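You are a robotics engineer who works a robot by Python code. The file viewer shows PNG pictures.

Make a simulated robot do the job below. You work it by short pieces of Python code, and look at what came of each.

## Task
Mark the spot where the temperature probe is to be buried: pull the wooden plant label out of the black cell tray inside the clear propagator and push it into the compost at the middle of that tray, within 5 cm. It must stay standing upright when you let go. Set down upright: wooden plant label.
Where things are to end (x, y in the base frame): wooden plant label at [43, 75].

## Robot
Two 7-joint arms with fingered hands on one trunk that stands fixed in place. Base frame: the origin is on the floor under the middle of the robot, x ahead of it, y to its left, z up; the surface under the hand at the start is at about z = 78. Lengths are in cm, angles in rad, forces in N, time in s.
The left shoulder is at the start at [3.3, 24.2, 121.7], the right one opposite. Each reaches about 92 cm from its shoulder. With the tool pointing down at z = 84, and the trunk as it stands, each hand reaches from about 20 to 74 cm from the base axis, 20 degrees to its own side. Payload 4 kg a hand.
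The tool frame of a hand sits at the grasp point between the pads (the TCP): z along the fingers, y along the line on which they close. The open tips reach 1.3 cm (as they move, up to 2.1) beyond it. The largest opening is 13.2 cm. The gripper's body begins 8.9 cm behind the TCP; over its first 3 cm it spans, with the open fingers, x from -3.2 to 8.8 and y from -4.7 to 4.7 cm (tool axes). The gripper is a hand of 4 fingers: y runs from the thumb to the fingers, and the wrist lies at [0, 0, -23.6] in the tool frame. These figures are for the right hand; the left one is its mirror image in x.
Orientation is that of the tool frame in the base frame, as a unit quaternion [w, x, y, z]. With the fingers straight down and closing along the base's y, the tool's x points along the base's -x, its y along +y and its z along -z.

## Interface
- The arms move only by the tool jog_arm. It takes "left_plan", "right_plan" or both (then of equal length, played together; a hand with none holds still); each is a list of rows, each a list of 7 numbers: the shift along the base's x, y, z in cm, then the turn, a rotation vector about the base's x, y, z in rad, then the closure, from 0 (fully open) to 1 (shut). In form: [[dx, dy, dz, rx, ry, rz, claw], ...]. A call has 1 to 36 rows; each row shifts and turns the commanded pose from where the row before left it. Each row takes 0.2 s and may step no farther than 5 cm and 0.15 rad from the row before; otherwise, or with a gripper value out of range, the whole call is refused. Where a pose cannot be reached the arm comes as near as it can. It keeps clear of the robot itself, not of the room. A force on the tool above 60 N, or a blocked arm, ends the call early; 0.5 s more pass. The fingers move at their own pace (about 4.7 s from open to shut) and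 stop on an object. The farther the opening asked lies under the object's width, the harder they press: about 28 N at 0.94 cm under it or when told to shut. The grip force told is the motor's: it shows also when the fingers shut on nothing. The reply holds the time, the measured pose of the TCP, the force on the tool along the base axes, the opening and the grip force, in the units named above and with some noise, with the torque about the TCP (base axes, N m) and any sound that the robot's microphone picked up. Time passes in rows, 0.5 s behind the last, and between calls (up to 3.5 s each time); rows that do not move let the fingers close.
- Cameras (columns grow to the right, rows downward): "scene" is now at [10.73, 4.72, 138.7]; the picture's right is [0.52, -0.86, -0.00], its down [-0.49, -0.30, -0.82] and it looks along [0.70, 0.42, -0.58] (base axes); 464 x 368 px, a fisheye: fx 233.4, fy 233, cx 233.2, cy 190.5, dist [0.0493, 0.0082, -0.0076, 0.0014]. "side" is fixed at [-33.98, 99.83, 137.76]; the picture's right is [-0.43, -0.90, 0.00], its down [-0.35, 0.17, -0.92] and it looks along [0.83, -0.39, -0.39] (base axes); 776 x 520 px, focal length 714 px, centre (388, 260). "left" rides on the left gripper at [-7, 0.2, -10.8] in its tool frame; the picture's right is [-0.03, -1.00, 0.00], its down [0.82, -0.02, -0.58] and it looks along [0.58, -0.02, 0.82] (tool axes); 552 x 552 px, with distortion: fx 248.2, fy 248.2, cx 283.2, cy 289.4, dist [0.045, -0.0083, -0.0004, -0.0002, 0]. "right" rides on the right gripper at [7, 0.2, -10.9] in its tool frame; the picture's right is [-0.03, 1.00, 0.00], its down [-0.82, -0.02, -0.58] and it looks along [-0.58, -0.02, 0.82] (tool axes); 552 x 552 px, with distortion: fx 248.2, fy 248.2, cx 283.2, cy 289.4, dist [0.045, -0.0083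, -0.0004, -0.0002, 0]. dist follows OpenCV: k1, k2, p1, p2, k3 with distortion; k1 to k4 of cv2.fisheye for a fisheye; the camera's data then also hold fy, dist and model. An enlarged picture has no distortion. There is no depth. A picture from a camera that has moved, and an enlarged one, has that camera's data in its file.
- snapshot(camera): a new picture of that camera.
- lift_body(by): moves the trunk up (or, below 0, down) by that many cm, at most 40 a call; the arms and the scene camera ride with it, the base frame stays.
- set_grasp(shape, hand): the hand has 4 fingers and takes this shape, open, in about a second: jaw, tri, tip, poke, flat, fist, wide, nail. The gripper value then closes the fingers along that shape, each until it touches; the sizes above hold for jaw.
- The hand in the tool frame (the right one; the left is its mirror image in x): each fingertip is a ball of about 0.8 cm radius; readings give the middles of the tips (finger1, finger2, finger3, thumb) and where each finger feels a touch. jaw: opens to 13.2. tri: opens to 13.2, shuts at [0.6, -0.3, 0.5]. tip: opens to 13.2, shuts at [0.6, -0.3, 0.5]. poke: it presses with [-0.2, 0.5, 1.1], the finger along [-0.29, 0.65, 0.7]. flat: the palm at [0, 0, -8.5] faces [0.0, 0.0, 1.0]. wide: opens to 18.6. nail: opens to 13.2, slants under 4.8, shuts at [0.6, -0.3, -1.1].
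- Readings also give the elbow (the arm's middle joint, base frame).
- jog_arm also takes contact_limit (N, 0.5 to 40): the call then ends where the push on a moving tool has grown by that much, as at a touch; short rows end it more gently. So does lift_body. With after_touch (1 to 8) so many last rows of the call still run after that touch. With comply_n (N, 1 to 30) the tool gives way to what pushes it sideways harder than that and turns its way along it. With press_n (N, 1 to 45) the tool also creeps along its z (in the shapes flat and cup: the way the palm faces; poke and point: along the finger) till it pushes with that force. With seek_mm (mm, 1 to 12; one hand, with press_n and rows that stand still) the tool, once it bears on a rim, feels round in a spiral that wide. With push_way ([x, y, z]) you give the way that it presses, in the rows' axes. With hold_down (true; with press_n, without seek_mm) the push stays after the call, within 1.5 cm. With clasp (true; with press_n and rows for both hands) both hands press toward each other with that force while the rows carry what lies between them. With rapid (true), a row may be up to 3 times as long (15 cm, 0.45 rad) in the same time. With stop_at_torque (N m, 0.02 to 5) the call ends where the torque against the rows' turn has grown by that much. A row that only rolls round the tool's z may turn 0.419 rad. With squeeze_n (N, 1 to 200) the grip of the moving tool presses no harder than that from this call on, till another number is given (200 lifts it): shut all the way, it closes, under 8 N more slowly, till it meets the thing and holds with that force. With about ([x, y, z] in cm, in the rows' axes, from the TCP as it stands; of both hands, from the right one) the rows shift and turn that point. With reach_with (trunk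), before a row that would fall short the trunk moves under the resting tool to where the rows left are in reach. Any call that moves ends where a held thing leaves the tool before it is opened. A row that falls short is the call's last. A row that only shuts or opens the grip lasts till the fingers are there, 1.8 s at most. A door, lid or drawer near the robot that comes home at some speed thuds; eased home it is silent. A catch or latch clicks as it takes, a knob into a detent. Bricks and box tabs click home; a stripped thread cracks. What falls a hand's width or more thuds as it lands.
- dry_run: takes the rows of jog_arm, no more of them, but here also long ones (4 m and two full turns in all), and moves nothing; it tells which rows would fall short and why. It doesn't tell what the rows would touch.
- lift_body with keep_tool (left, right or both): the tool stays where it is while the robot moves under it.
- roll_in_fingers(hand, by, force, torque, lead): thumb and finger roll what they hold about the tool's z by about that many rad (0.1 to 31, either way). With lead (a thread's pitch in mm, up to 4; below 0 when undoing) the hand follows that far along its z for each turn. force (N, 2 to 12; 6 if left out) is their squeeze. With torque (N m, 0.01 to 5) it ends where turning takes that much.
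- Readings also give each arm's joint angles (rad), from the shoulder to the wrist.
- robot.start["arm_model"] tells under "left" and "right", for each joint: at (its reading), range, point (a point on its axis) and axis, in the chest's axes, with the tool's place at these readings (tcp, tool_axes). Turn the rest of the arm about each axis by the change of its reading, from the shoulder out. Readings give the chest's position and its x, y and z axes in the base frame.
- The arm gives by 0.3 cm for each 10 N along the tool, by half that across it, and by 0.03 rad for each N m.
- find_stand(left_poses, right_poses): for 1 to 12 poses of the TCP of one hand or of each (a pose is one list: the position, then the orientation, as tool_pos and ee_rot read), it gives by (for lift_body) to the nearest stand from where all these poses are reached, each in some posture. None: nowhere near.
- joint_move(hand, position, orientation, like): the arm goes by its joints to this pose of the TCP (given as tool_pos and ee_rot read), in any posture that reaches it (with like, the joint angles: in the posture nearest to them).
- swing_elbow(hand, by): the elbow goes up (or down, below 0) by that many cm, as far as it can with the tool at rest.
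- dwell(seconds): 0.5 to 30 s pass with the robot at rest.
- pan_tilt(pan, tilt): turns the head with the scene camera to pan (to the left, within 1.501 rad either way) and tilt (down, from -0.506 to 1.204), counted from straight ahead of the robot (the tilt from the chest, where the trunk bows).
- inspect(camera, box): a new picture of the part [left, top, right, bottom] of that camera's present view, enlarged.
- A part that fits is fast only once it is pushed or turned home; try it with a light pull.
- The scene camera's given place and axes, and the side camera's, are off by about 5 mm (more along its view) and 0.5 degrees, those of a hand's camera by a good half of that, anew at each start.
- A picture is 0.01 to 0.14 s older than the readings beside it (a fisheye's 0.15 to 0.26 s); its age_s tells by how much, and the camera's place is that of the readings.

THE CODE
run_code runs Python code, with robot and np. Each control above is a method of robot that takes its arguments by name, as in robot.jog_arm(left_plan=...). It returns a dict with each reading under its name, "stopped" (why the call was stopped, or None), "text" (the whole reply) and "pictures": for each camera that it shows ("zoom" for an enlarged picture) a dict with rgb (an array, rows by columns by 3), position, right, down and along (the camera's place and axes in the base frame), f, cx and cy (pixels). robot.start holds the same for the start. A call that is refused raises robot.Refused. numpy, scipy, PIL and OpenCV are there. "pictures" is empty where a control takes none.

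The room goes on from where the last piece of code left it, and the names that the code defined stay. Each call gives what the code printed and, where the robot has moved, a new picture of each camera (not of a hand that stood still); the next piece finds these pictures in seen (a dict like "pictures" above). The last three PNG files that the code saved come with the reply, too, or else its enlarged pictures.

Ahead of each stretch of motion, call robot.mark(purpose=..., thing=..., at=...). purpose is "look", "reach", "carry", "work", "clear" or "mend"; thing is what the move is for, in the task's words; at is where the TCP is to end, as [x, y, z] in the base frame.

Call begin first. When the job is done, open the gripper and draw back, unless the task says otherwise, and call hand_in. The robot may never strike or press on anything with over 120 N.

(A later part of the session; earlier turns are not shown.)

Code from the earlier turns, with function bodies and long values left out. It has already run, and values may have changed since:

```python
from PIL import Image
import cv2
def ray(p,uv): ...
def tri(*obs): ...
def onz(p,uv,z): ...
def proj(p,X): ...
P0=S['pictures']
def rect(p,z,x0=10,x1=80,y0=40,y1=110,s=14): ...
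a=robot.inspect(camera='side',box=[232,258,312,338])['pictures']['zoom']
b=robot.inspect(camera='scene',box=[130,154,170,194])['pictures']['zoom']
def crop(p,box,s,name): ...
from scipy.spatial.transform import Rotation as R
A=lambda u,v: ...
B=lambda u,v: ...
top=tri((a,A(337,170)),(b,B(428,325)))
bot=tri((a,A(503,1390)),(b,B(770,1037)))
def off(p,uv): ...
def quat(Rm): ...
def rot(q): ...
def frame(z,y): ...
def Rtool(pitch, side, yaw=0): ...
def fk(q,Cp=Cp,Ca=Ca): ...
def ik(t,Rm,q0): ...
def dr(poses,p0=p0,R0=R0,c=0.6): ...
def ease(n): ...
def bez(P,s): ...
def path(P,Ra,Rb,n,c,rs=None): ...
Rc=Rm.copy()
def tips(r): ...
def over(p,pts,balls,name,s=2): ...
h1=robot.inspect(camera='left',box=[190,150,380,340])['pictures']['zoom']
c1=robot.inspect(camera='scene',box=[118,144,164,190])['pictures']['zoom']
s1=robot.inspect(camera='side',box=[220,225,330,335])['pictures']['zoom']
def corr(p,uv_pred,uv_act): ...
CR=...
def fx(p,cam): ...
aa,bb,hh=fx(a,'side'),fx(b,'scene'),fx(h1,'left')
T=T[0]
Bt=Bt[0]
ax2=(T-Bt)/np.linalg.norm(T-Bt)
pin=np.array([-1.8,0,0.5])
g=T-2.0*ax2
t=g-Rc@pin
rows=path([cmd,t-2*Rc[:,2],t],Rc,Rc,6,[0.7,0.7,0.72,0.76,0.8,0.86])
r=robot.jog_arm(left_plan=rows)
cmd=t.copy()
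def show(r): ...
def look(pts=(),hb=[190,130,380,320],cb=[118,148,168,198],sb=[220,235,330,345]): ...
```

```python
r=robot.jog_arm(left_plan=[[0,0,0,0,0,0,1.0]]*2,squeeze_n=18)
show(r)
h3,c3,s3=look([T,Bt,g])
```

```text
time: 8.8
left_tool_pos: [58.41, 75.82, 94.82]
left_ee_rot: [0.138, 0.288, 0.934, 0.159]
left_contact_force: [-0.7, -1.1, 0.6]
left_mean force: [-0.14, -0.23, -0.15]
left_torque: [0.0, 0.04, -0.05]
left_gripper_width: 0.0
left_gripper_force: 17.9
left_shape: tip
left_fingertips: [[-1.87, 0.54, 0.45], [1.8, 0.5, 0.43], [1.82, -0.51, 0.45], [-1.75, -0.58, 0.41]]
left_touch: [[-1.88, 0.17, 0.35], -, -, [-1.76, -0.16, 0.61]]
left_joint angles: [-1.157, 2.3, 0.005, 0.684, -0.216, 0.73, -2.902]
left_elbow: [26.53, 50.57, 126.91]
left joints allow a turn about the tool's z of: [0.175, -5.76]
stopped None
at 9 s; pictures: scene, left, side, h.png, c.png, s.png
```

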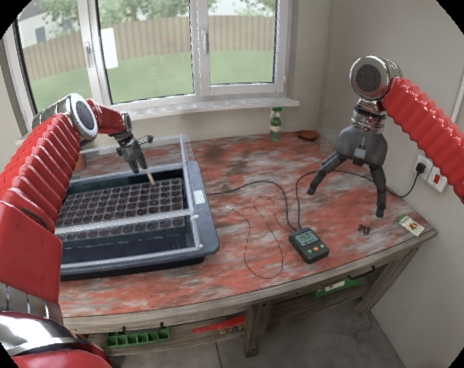

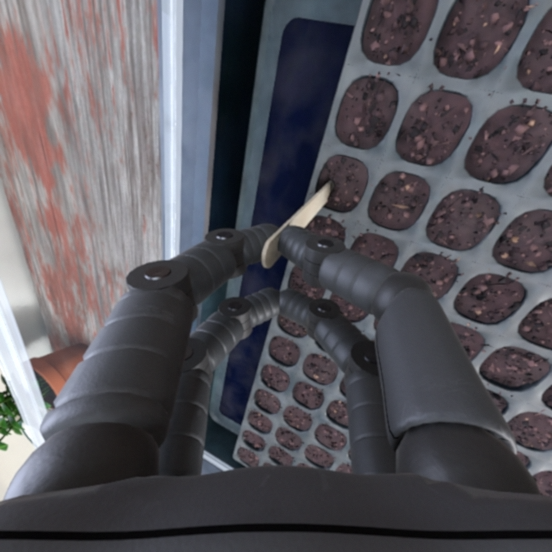

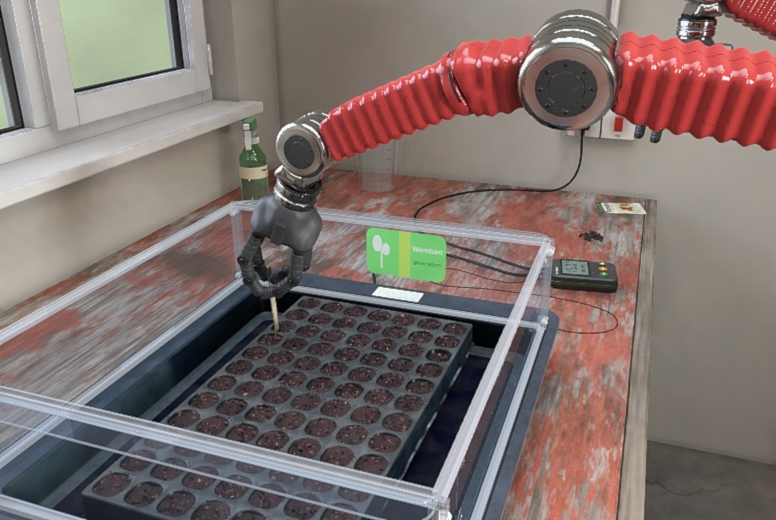

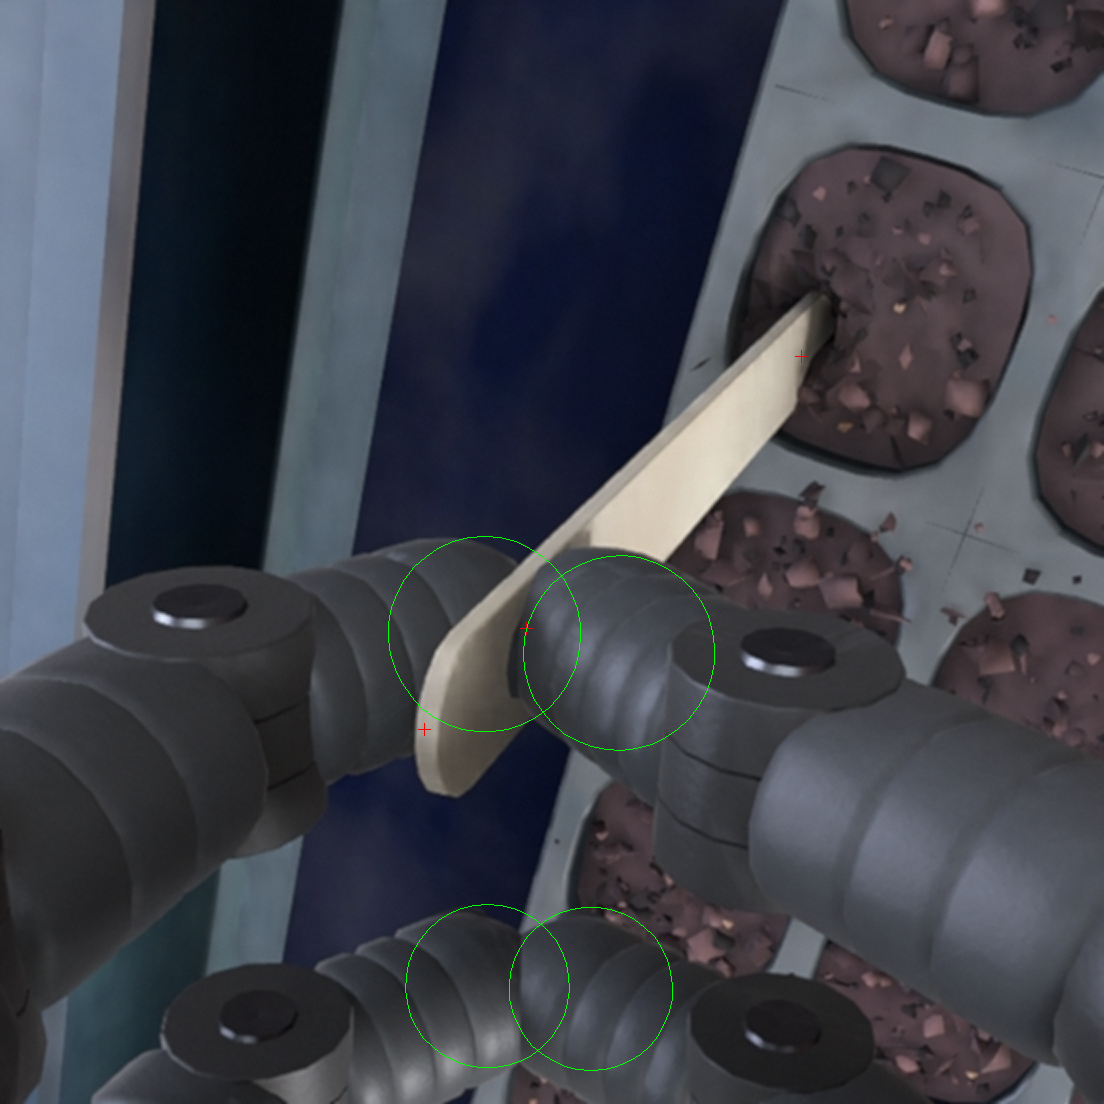

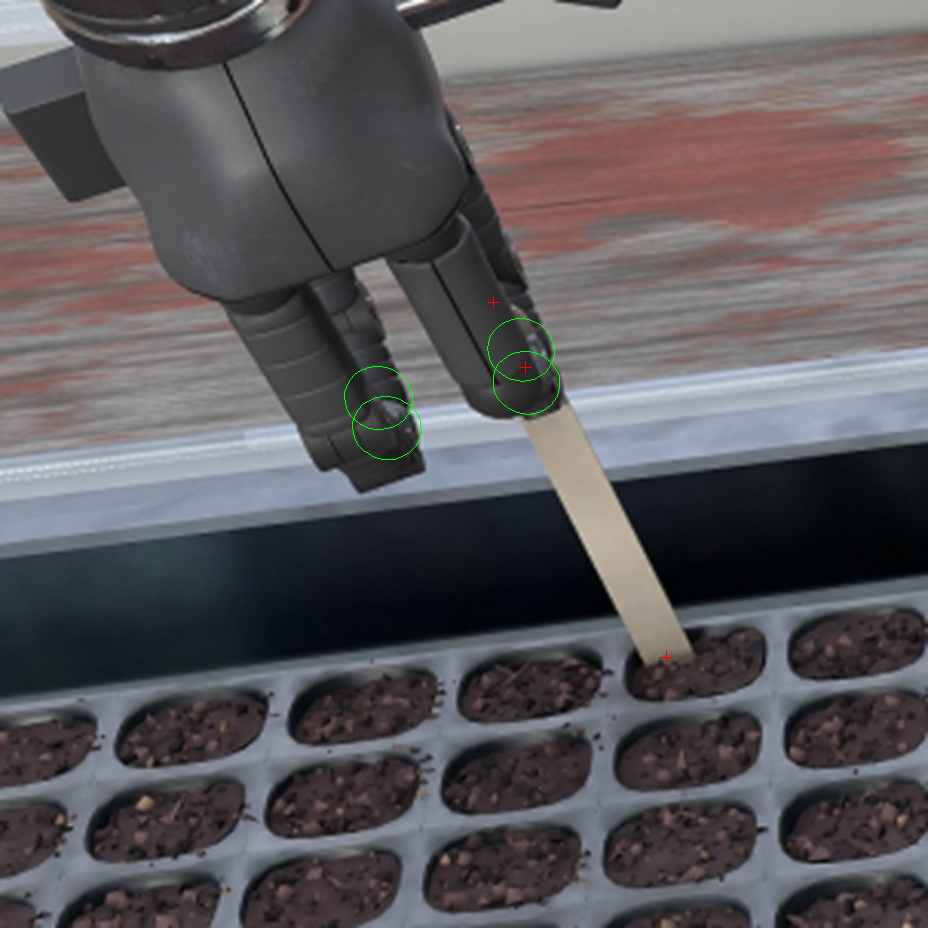

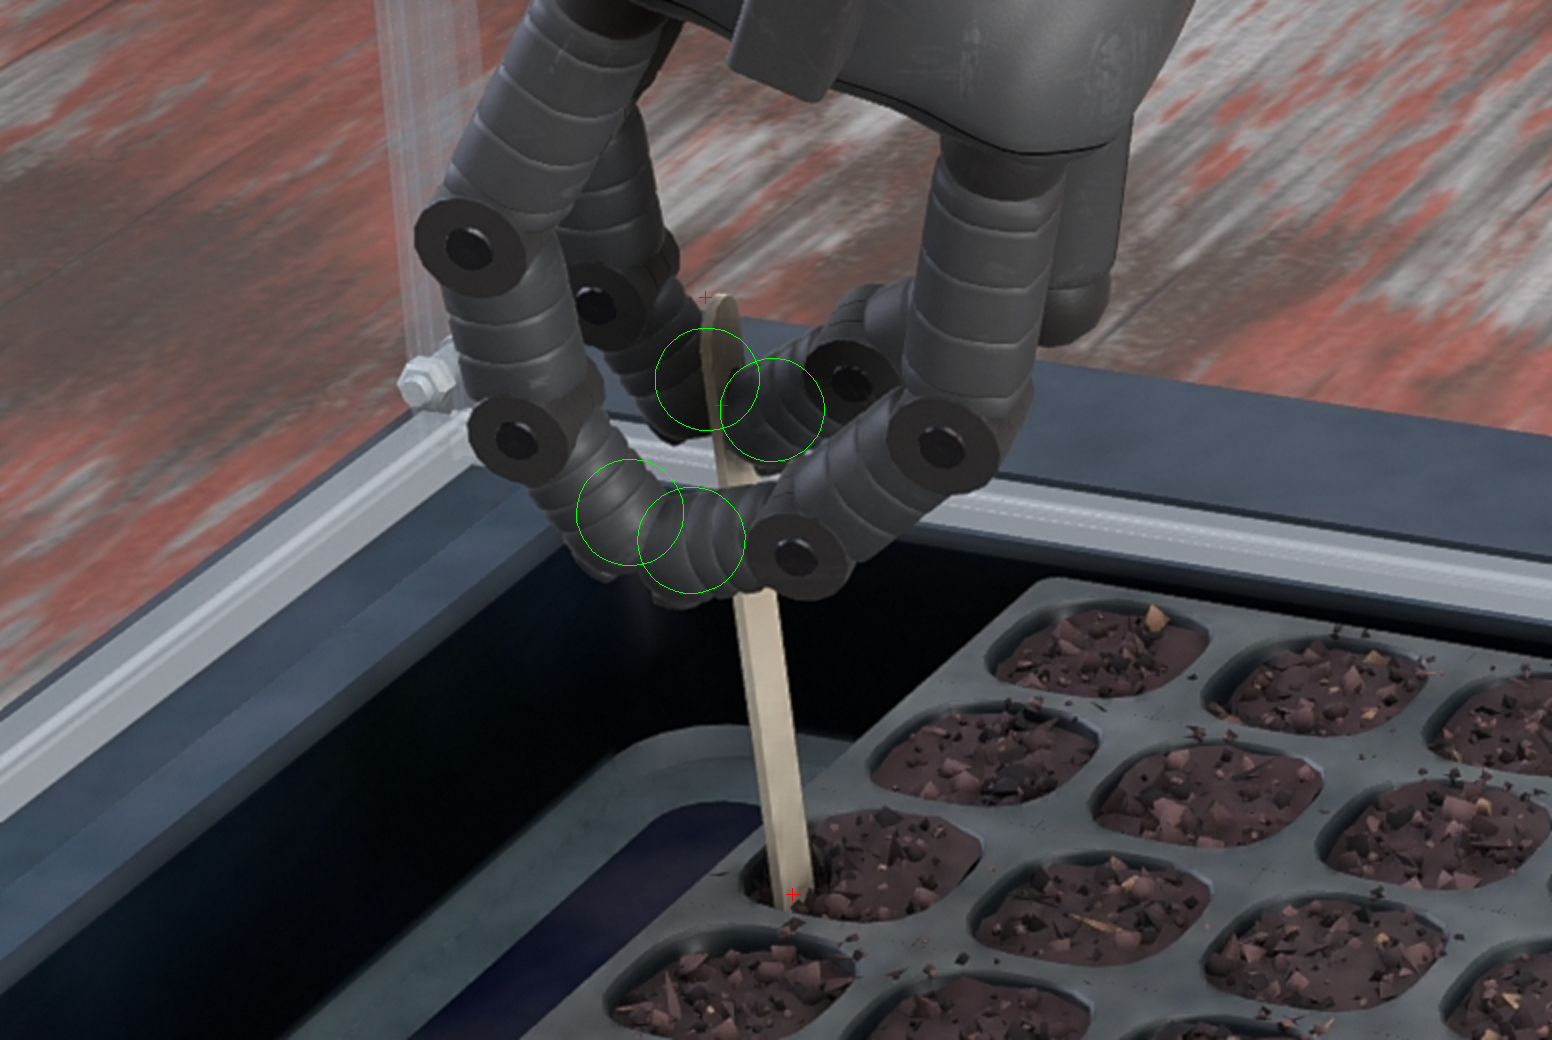

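```python
up=cmd+6.5*ax2
robot.mark(purpose='work',thing='wooden plant label',at=[float(v) for v in up])
r=robot.jog_arm(left_plan=path([cmd,up],Rc,Rc,10,1.0));cmd=up.copy()
show(r);print(cmd)
h4,c4,s4=look([Bt],cb=[116,140,170,194],sb=[210,215,335,340])
```

```text
time: 11.1
left_tool_pos: [57.54, 76.65, 101.2]
left_ee_rot: [0.141, 0.288, 0.934, 0.159]
left_contact_force: [-0.4, 0.4, 0.1]
left_torque: [0.0, -0.03, 0.0]
left_gripper_width: 0.0
left_gripper_force: 17.8
left_shape: tip
left_fingertips: [[-1.87, 0.54, 0.45], [1.8, 0.5, 0.43], [1.82, -0.51, 0.45], [-1.75, -0.58, 0.41]]
left_touch: [[-1.85, 0.13, 0.35], -, -, [-1.81, -0.06, 0.49]]
left_joint angles: [-0.986, 2.279, -0.016, 0.717, -0.342, 0.82, -2.861]
left_elbow: [24.98, 51.2, 130.89]
left joints allow a turn about the tool's z of: [0.175, -6.283]
stopped None
[ 57.66  76.67 101.04]
at 11 s; pictures: scene, left, side, h.png, c.png, s.png
```

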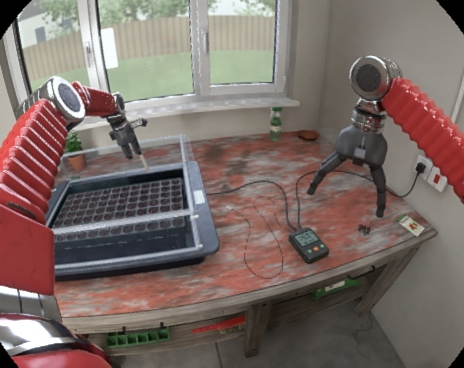

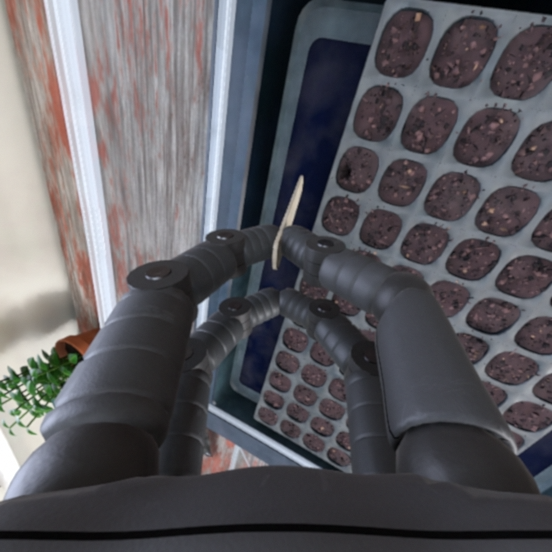

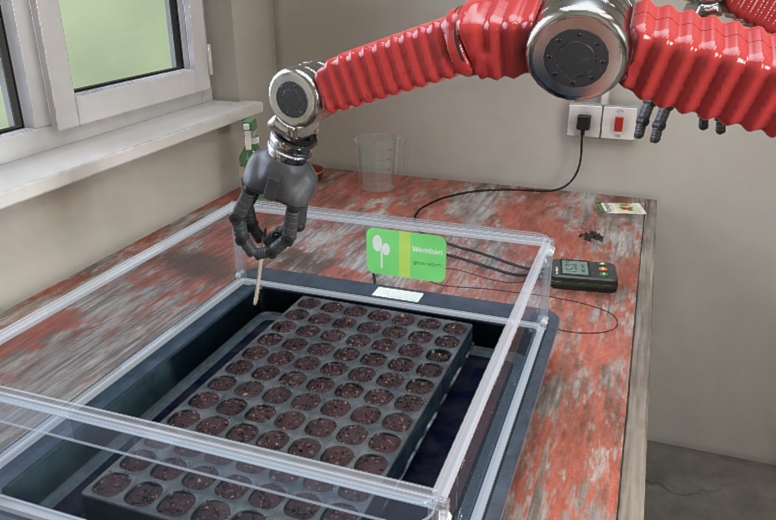

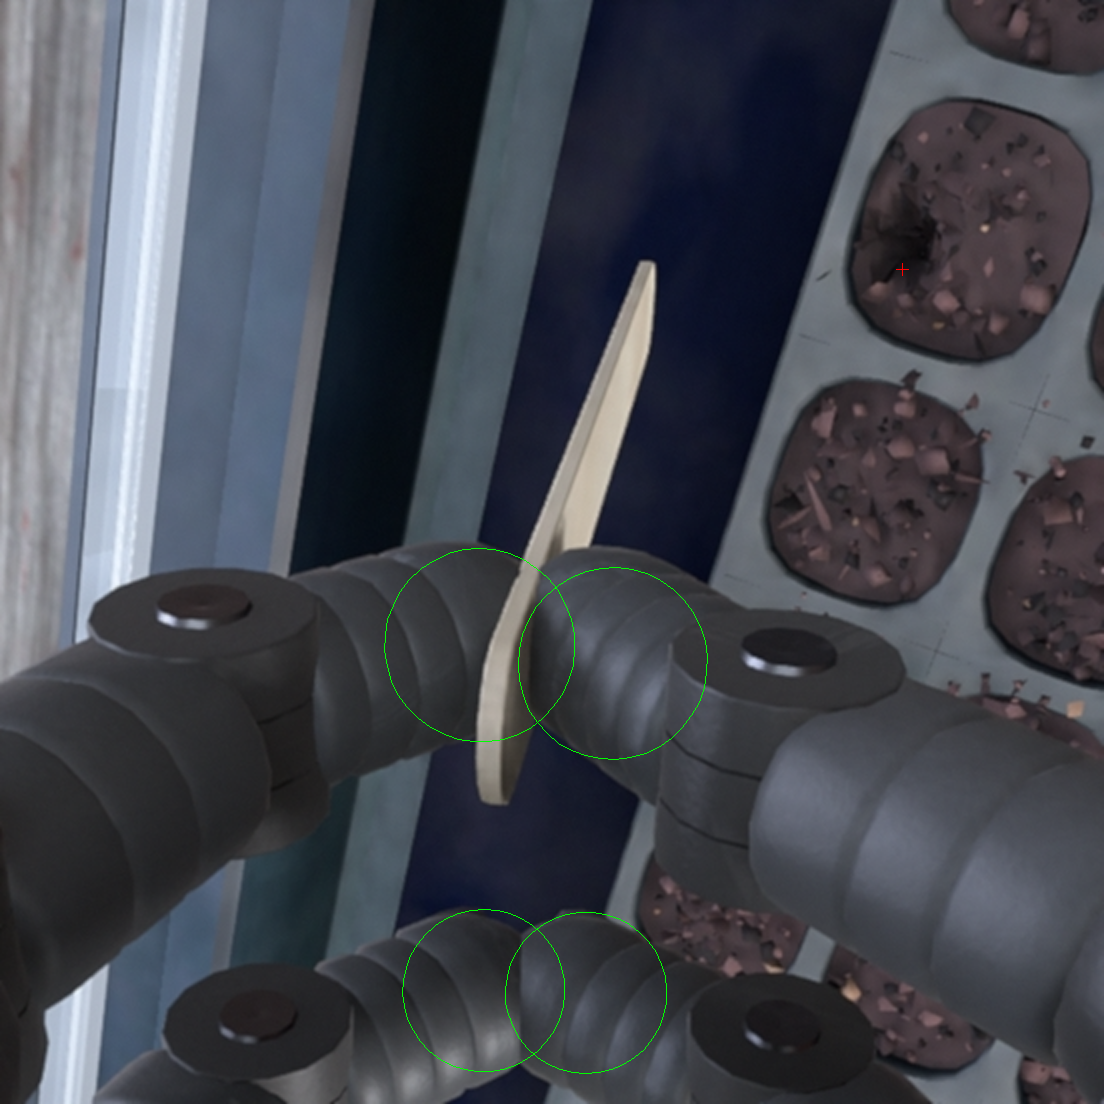

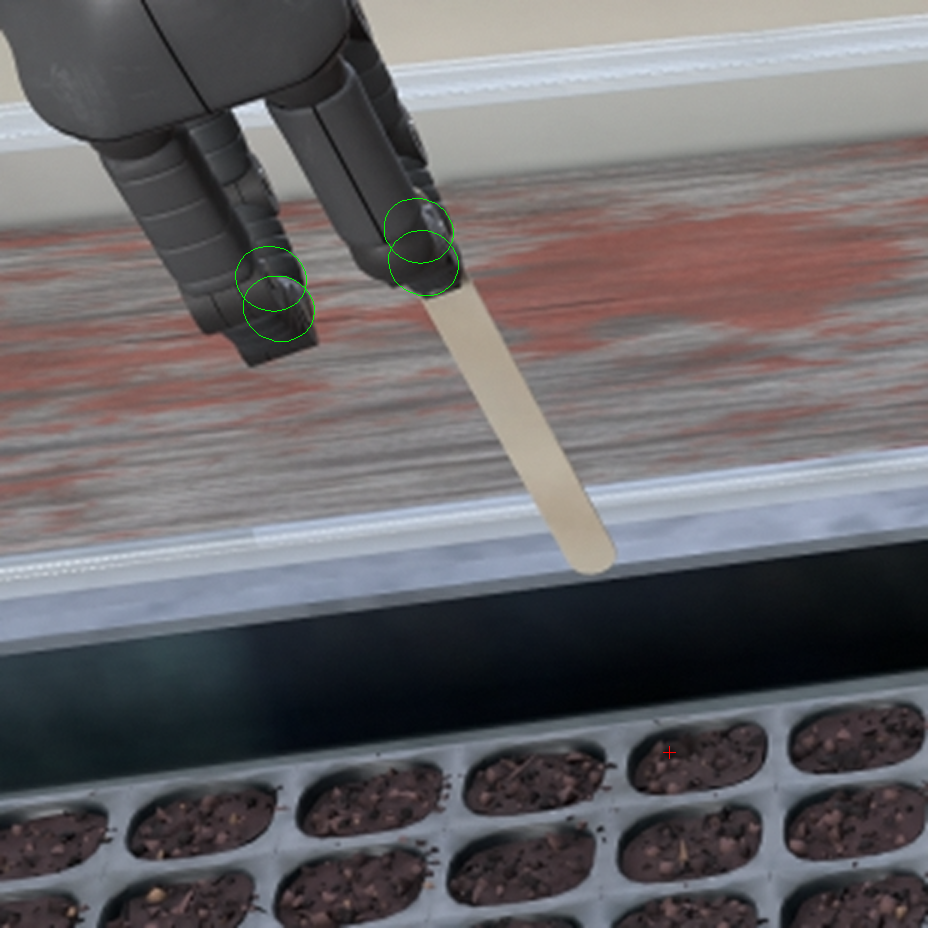

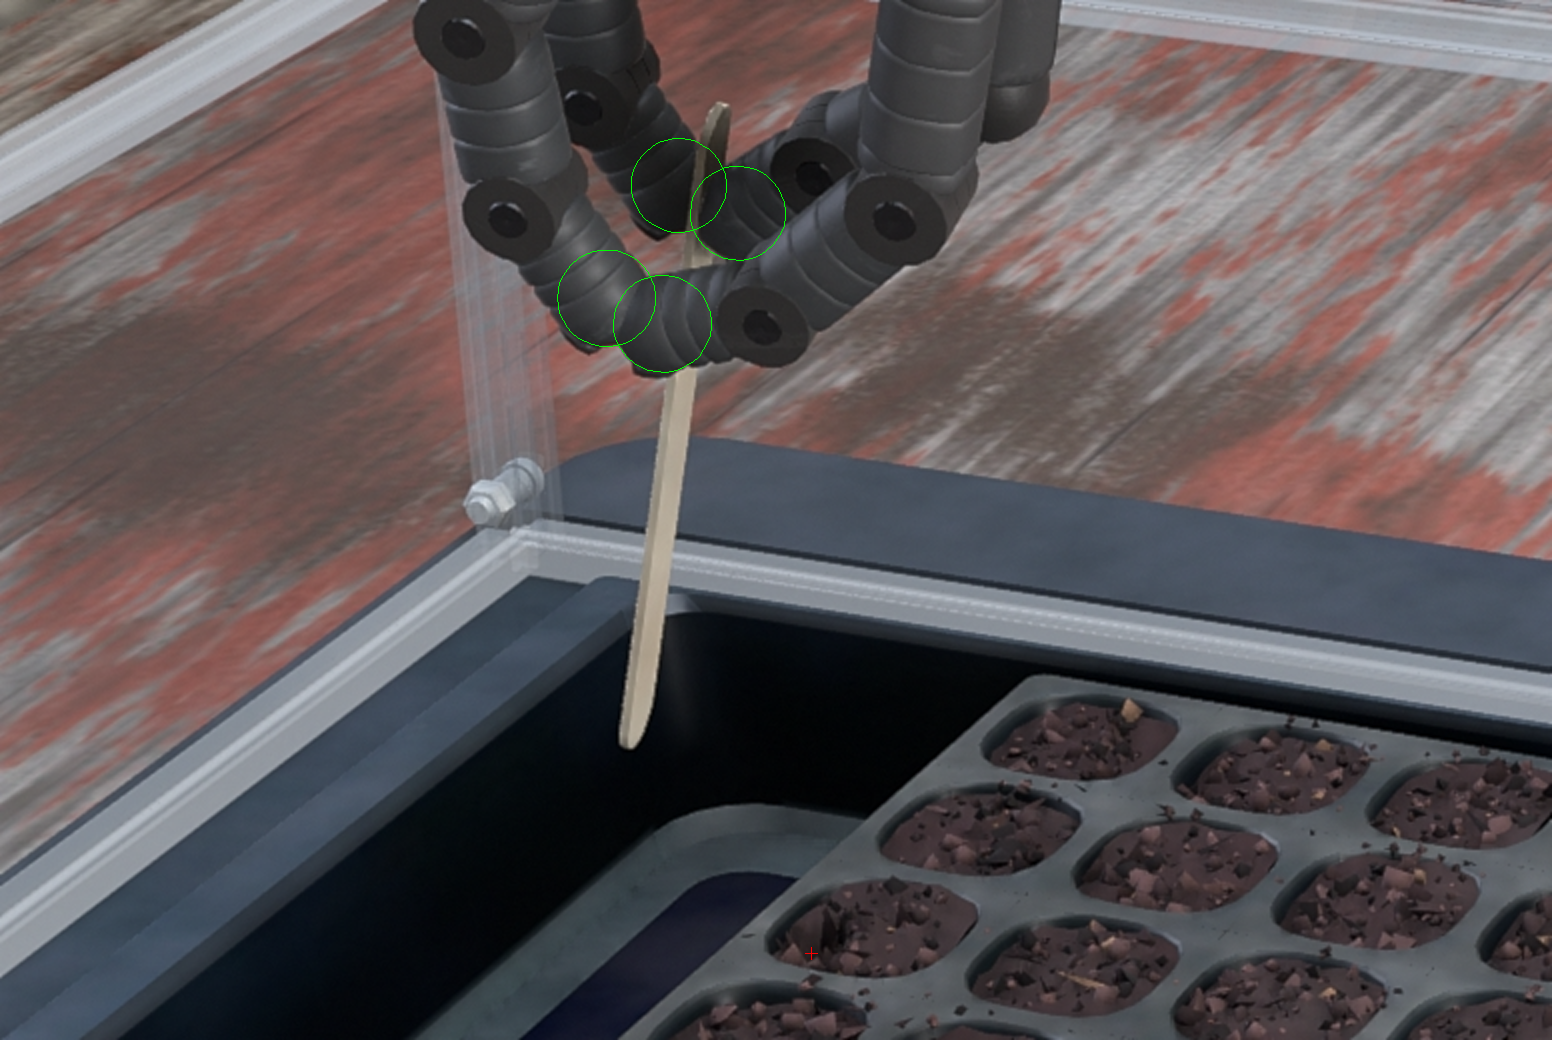

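```python
tipL=tri((s4,(631/2,746/2)),(c4,(599/2,571/2)));print(tipL,proj(h4,tipL[0])*2)
topL=tri((s4,(720/2,104/2)),(h4,(491/2,750/2)));print(topL)
Rr=rot(r['left_ee_rot']);pr=np.array(r['left_tool_pos'])
tipT=Rr.T@(tipL[0]-pr);topT=Rr.T@(topL[0]-pr);print('tool',tipT,topT,np.linalg.norm(tipT-topT))
dT=(tipT-topT)/np.linalg.norm(tipT-topT);print(dT)
sm=fx(robot.inspect(camera='side',box=[240,340,370,440])['pictures']['zoom'],'side')
cm=fx(robot.inspect(camera='scene',box=[98,180,148,226])['pictures']['zoom'],'scene')
ims=[rect(p,85.3,34,52,66,84,32) for p in (sm,cm,P0['left'])]
Image.fromarray(np.hstack(ims)).save('r1.png')
```

```text
(array([62.77, 76.92, 89.37]), [0.04, 0.04]) [[653.   300.39]]
(array([ 58.73,  75.49, 102.96]), [0.04, 0.04])
tool [-1.97 -1.68 12.68] [-1.92  0.35 -1.43] 14.251949377268172
[-0.   -0.14  0.99]
at 11 s; pictures: r1.png
```

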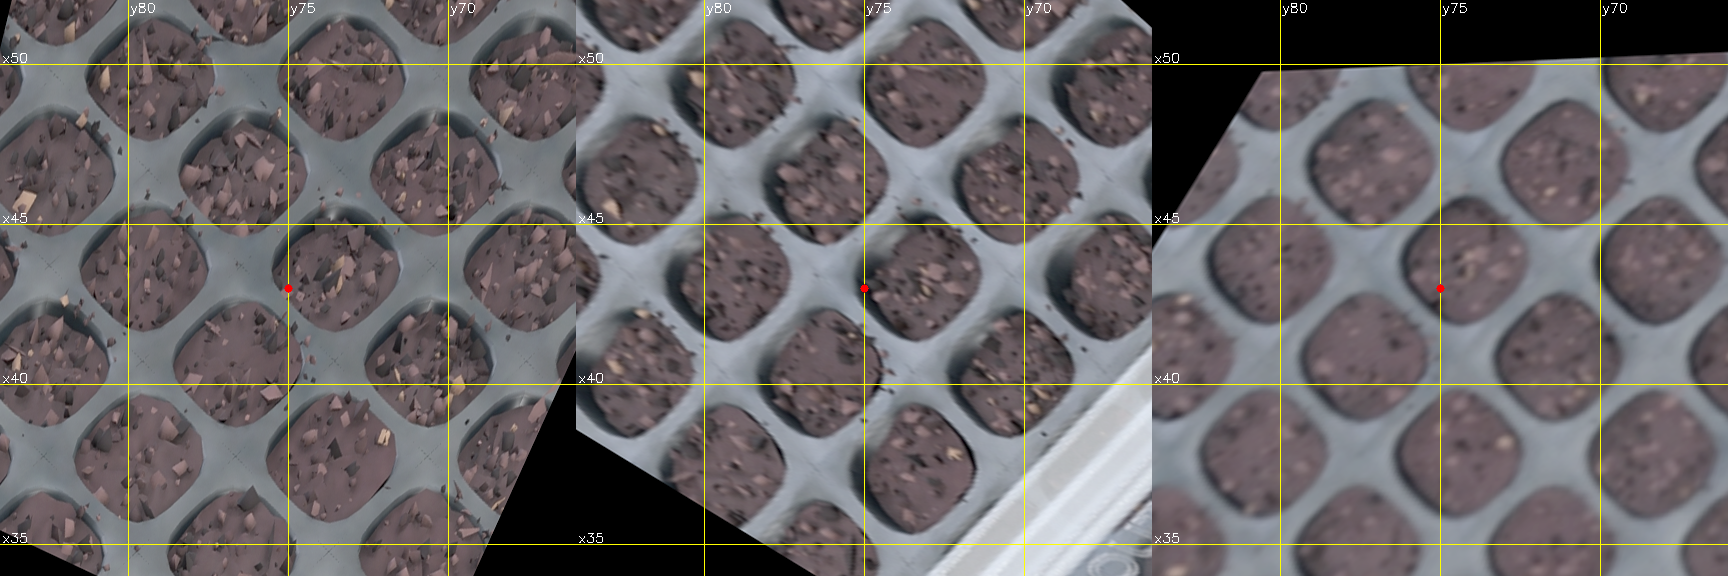

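```python
def upright(dT,yaw):
    F=frame([0,0,-1],[np.cos(np.radians(yaw)),np.sin(np.radians(yaw)),0]);return F@frame(dT,[0,1,0]).T
Rf=upright(dT,54);cell=np.array([43.7,73.9,85.0])
tf=cell+[0,0,2.5]-Rf@tipT;print(tf,Rf)
rows=path([cmd,(cmd+tf)/2+[0,0,2.5],tf],Rc,Rf,11,1.0)
d=robot.dry_run(left_plan=rows+path([tf,tf-[0,0,6.5]],Rf,Rf,5,1.0))['text'];print(d)
if d.startswith('every'):
    robot.mark(purpose='carry',thing='wooden plant label',at=[float(v) for v in tf])
    r=robot.jog_arm(left_plan=rows);cmd=tf.copy();Rc=Rf.copy();show(r)
    Rr=rot(r['left_ee_rot']);pr=np.array(r['left_tool_pos'])
    h5,c5,s5=look([cell,pr+Rr@tipT,pr+Rr@topT],hb=[200,100,390,290],cb=[85,155,145,215],sb=[225,260,365,400])
```

```text
[ 42.06  74.92 100.29] [[-0.81  0.58  0.08]
 [ 0.59  0.8   0.12]
 [ 0.    0.14 -0.99]]
every row is in reach
left fingertips at the last pose, as now bent (base frame): [[43.8, 74.3, 93.5], [40.8, 76.4, 93.6], [40.2, 75.6, 93.5], [43.1, 73.4, 93.5]]
time: 13.8
left_tool_pos: [41.92, 74.87, 100.44]
left_ee_rot: [0.02, 0.307, 0.949, 0.067]
left_contact_force: [-0.1, 0.7, 0.7]
left_torque: [0.02, 0.01, -0.02]
left_gripper_width: 0.0
left_gripper_force: 17.6
left_shape: tip
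left_fingertips: [[-1.87, 0.54, 0.45], [1.8, 0.5, 0.43], [1.82, -0.51, 0.45], [-1.75, -0.58, 0.41]]
left_touch: [[-1.76, 0.12, 0.38], -, -, [-1.78, -0.15, 0.51]]
left_joint angles: [-0.517, 2.215, -0.367, 1.154, -0.578, 0.946, -2.8]
left_elbow: [16.79, 53.13, 137.29]
left joints allow a turn about the tool's z of: [0.349, -6.283]
stopped None
at 14 s; pictures: scene, left, side, h.png, c.png, s.png
```

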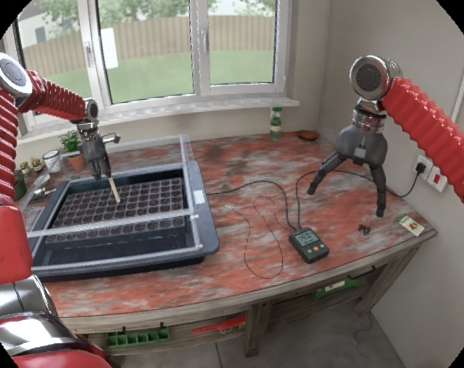

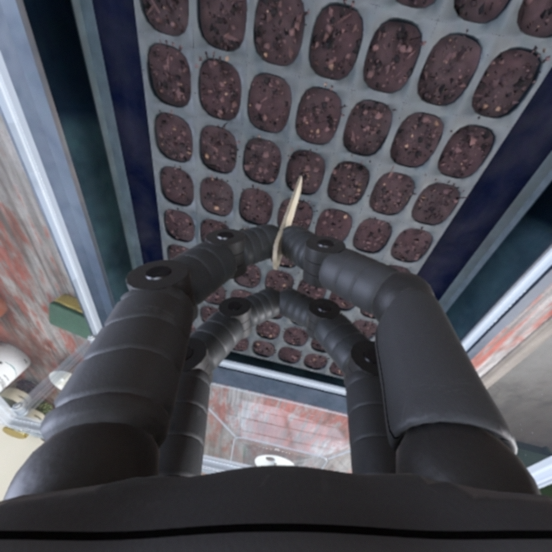

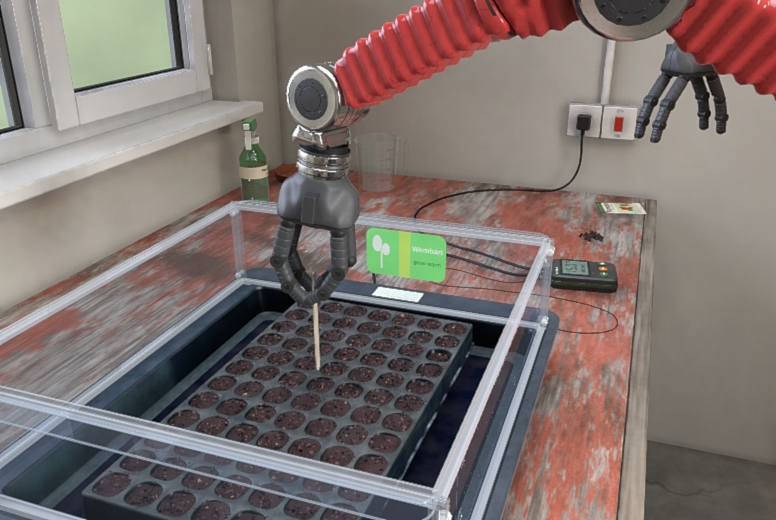

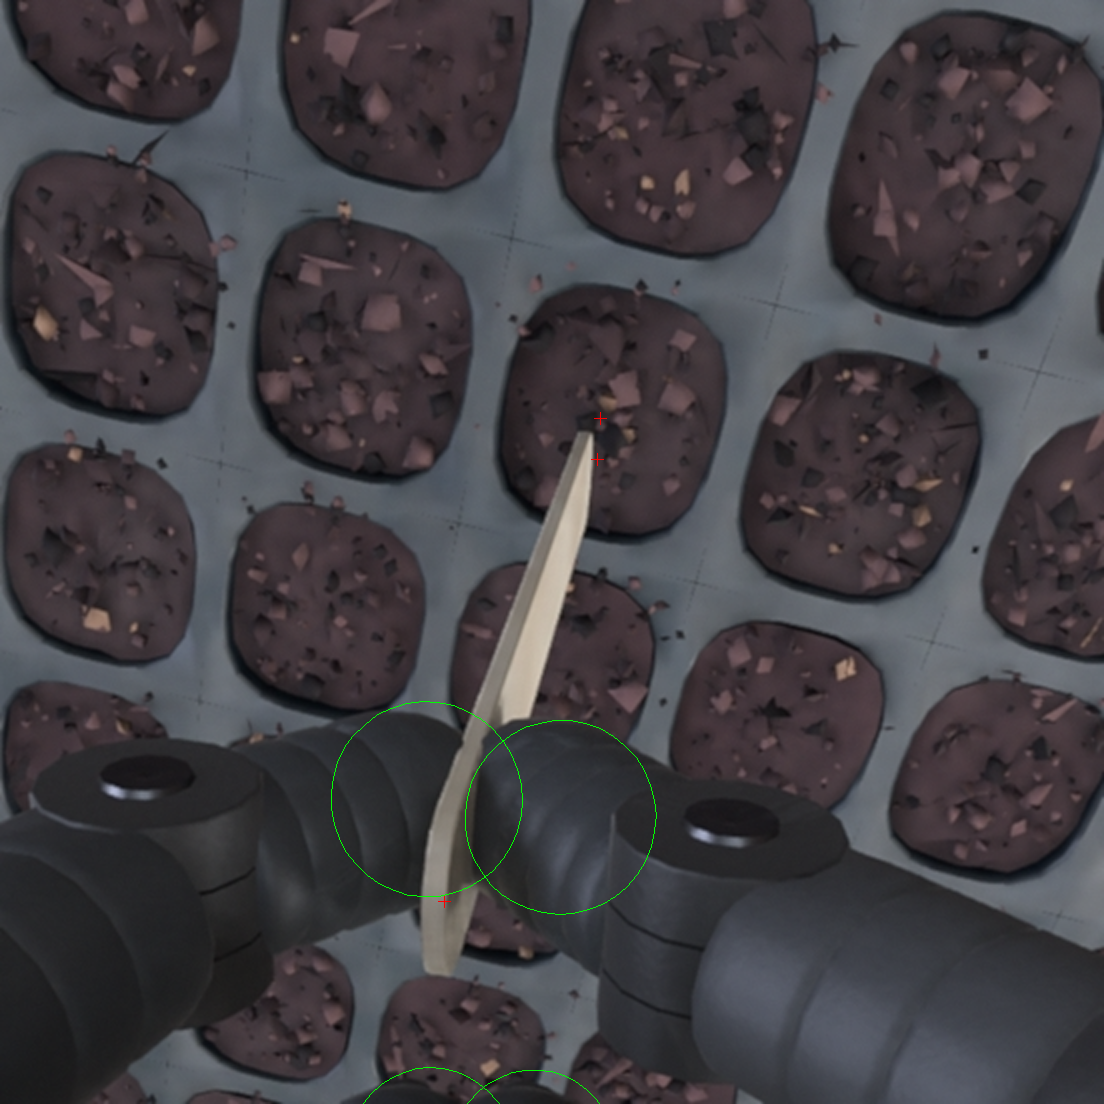

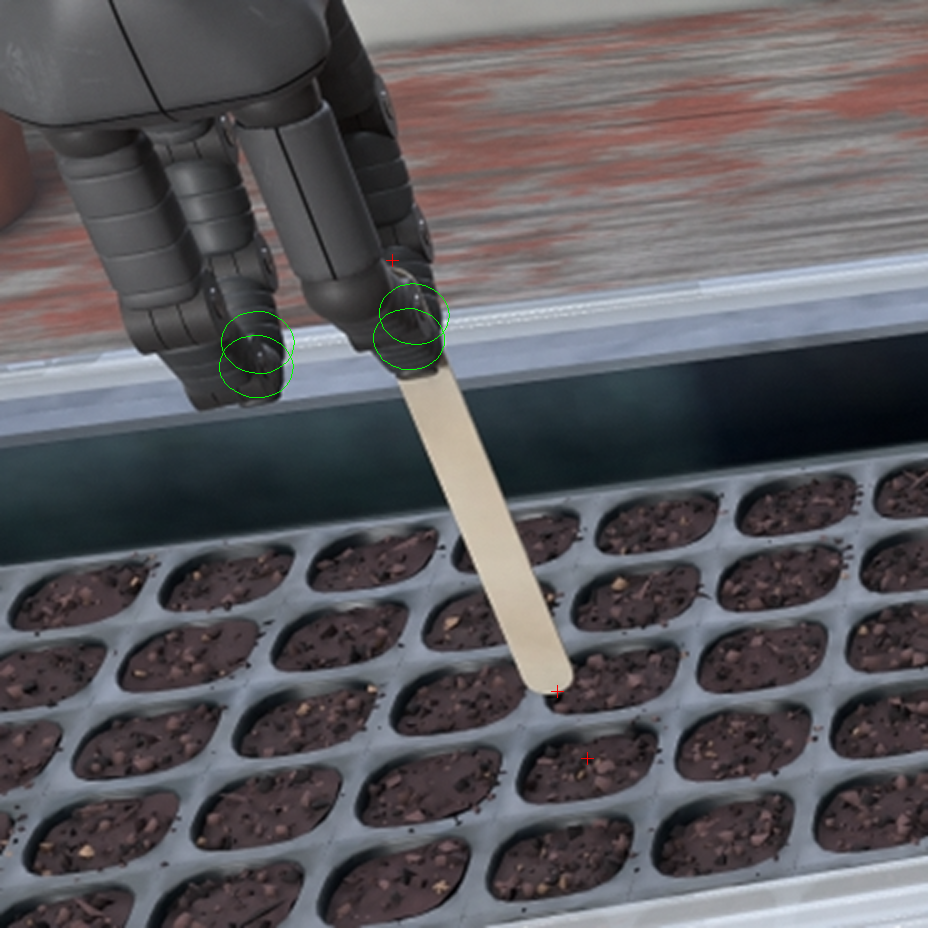

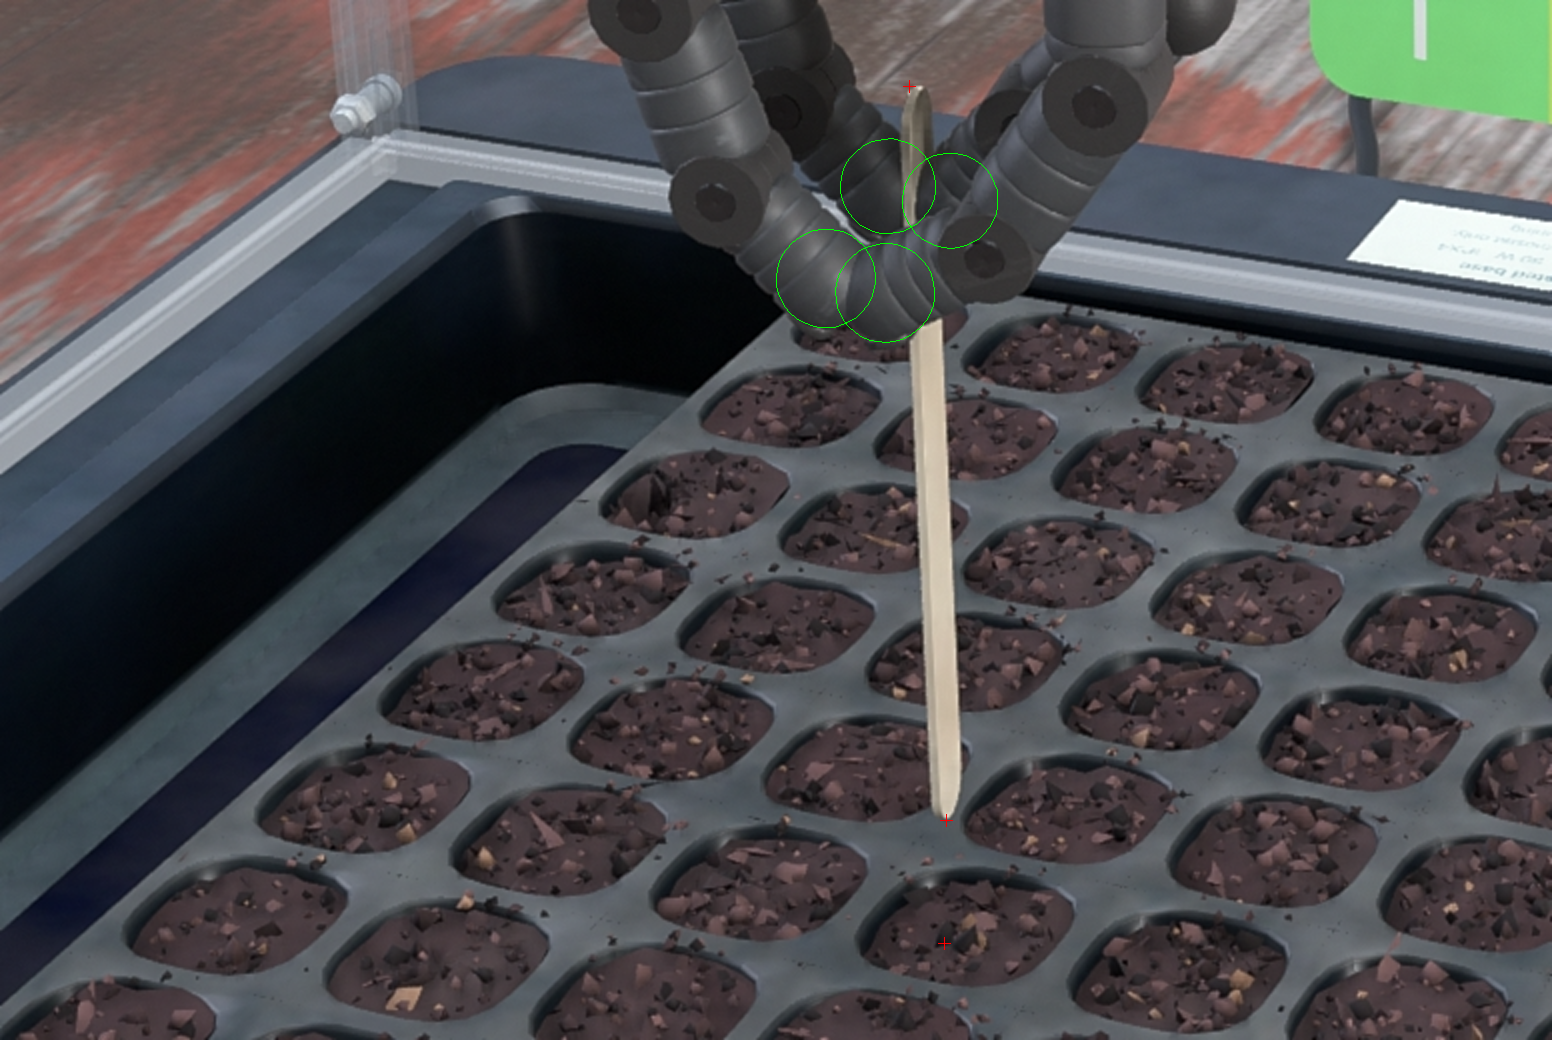

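```python
cc=tri((h5,(612/2,415/2)),(s5,(966/2,927/2)),(c5,(588/2,762/2)));print(cc)
tp=tri((h5,(588/2,465/2)),(s5,(944/2,819/2)),(c5,(556/2,693/2)));print(tp)
tt=tri((h5,(437/2,918/2)),(s5,(918/2,87/2)));print(tt)
d=cc[0]-tp[0];print(d)
dxy=np.clip(d[:2],-0.5,0.5)
rows=[[dxy[0]/4,dxy[1]/4,-0.48,0,0,0,1.0]]*4+[[0,0,-0.48,0,0,0,1.0]]*8+[[0,0,-0.3,0,0,0,1.0]]
rows=[[float(v) for v in x] for x in rows]
end=cmd+np.array(rows)[:,:3].sum(0)
robot.mark(purpose='work',thing='wooden plant label',at=[float(v) for v in end])
r=robot.jog_arm(left_plan=rows,contact_limit=9);show(r);print(end)
cmd=end.copy() if r['stopped'] is None else np.array(r['left_tool_pos'])
Rr=rot(r['left_ee_rot']);pr=np.array(r['left_tool_pos'])
h6,c6,s6=look([cc[0],pr+Rr@tipT,pr+Rr@topT],hb=[200,100,390,290],cb=[85,155,145,215],sb=[225,270,365,410])
```

```text
(array([43.59, 73.59, 85.23]), [0.11, 0.11, 0.12])
(array([43.54, 73.91, 87.65]), [0.07, 0.06, 0.06])
(array([ 43.48,  73.86, 101.96]), [0.1, 0.1])
[ 0.06 -0.32 -2.42]
time: 16.7
left_tool_pos: [42.0, 74.25, 94.6]
left_ee_rot: [0.021, 0.308, 0.949, 0.07]
left_contact_force: [0.3, 0.3, 1.6]
left_torque: [-0.04, 0.0, 0.01]
left_gripper_width: 0.0
left_gripper_force: 17.6
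left_shape: tip
left_fingertips: [[-1.87, 0.54, 0.45], [1.8, 0.5, 0.43], [1.82, -0.51, 0.45], [-1.75, -0.58, 0.41]]
left_touch: [[-1.75, 0.06, 0.39], -, -, [-1.83, -0.12, 0.5]]
left_joint angles: [-0.632, 2.166, -0.305, 1.182, -0.607, 0.827, -2.765]
left_elbow: [17.5, 53.8, 134.71]
left joints allow a turn about the tool's z of: [0.349, -6.283]
stopped None
[42.11 74.6  94.23]
at 17 s; pictures: scene, left, side, h.png, c.png, s.png
```

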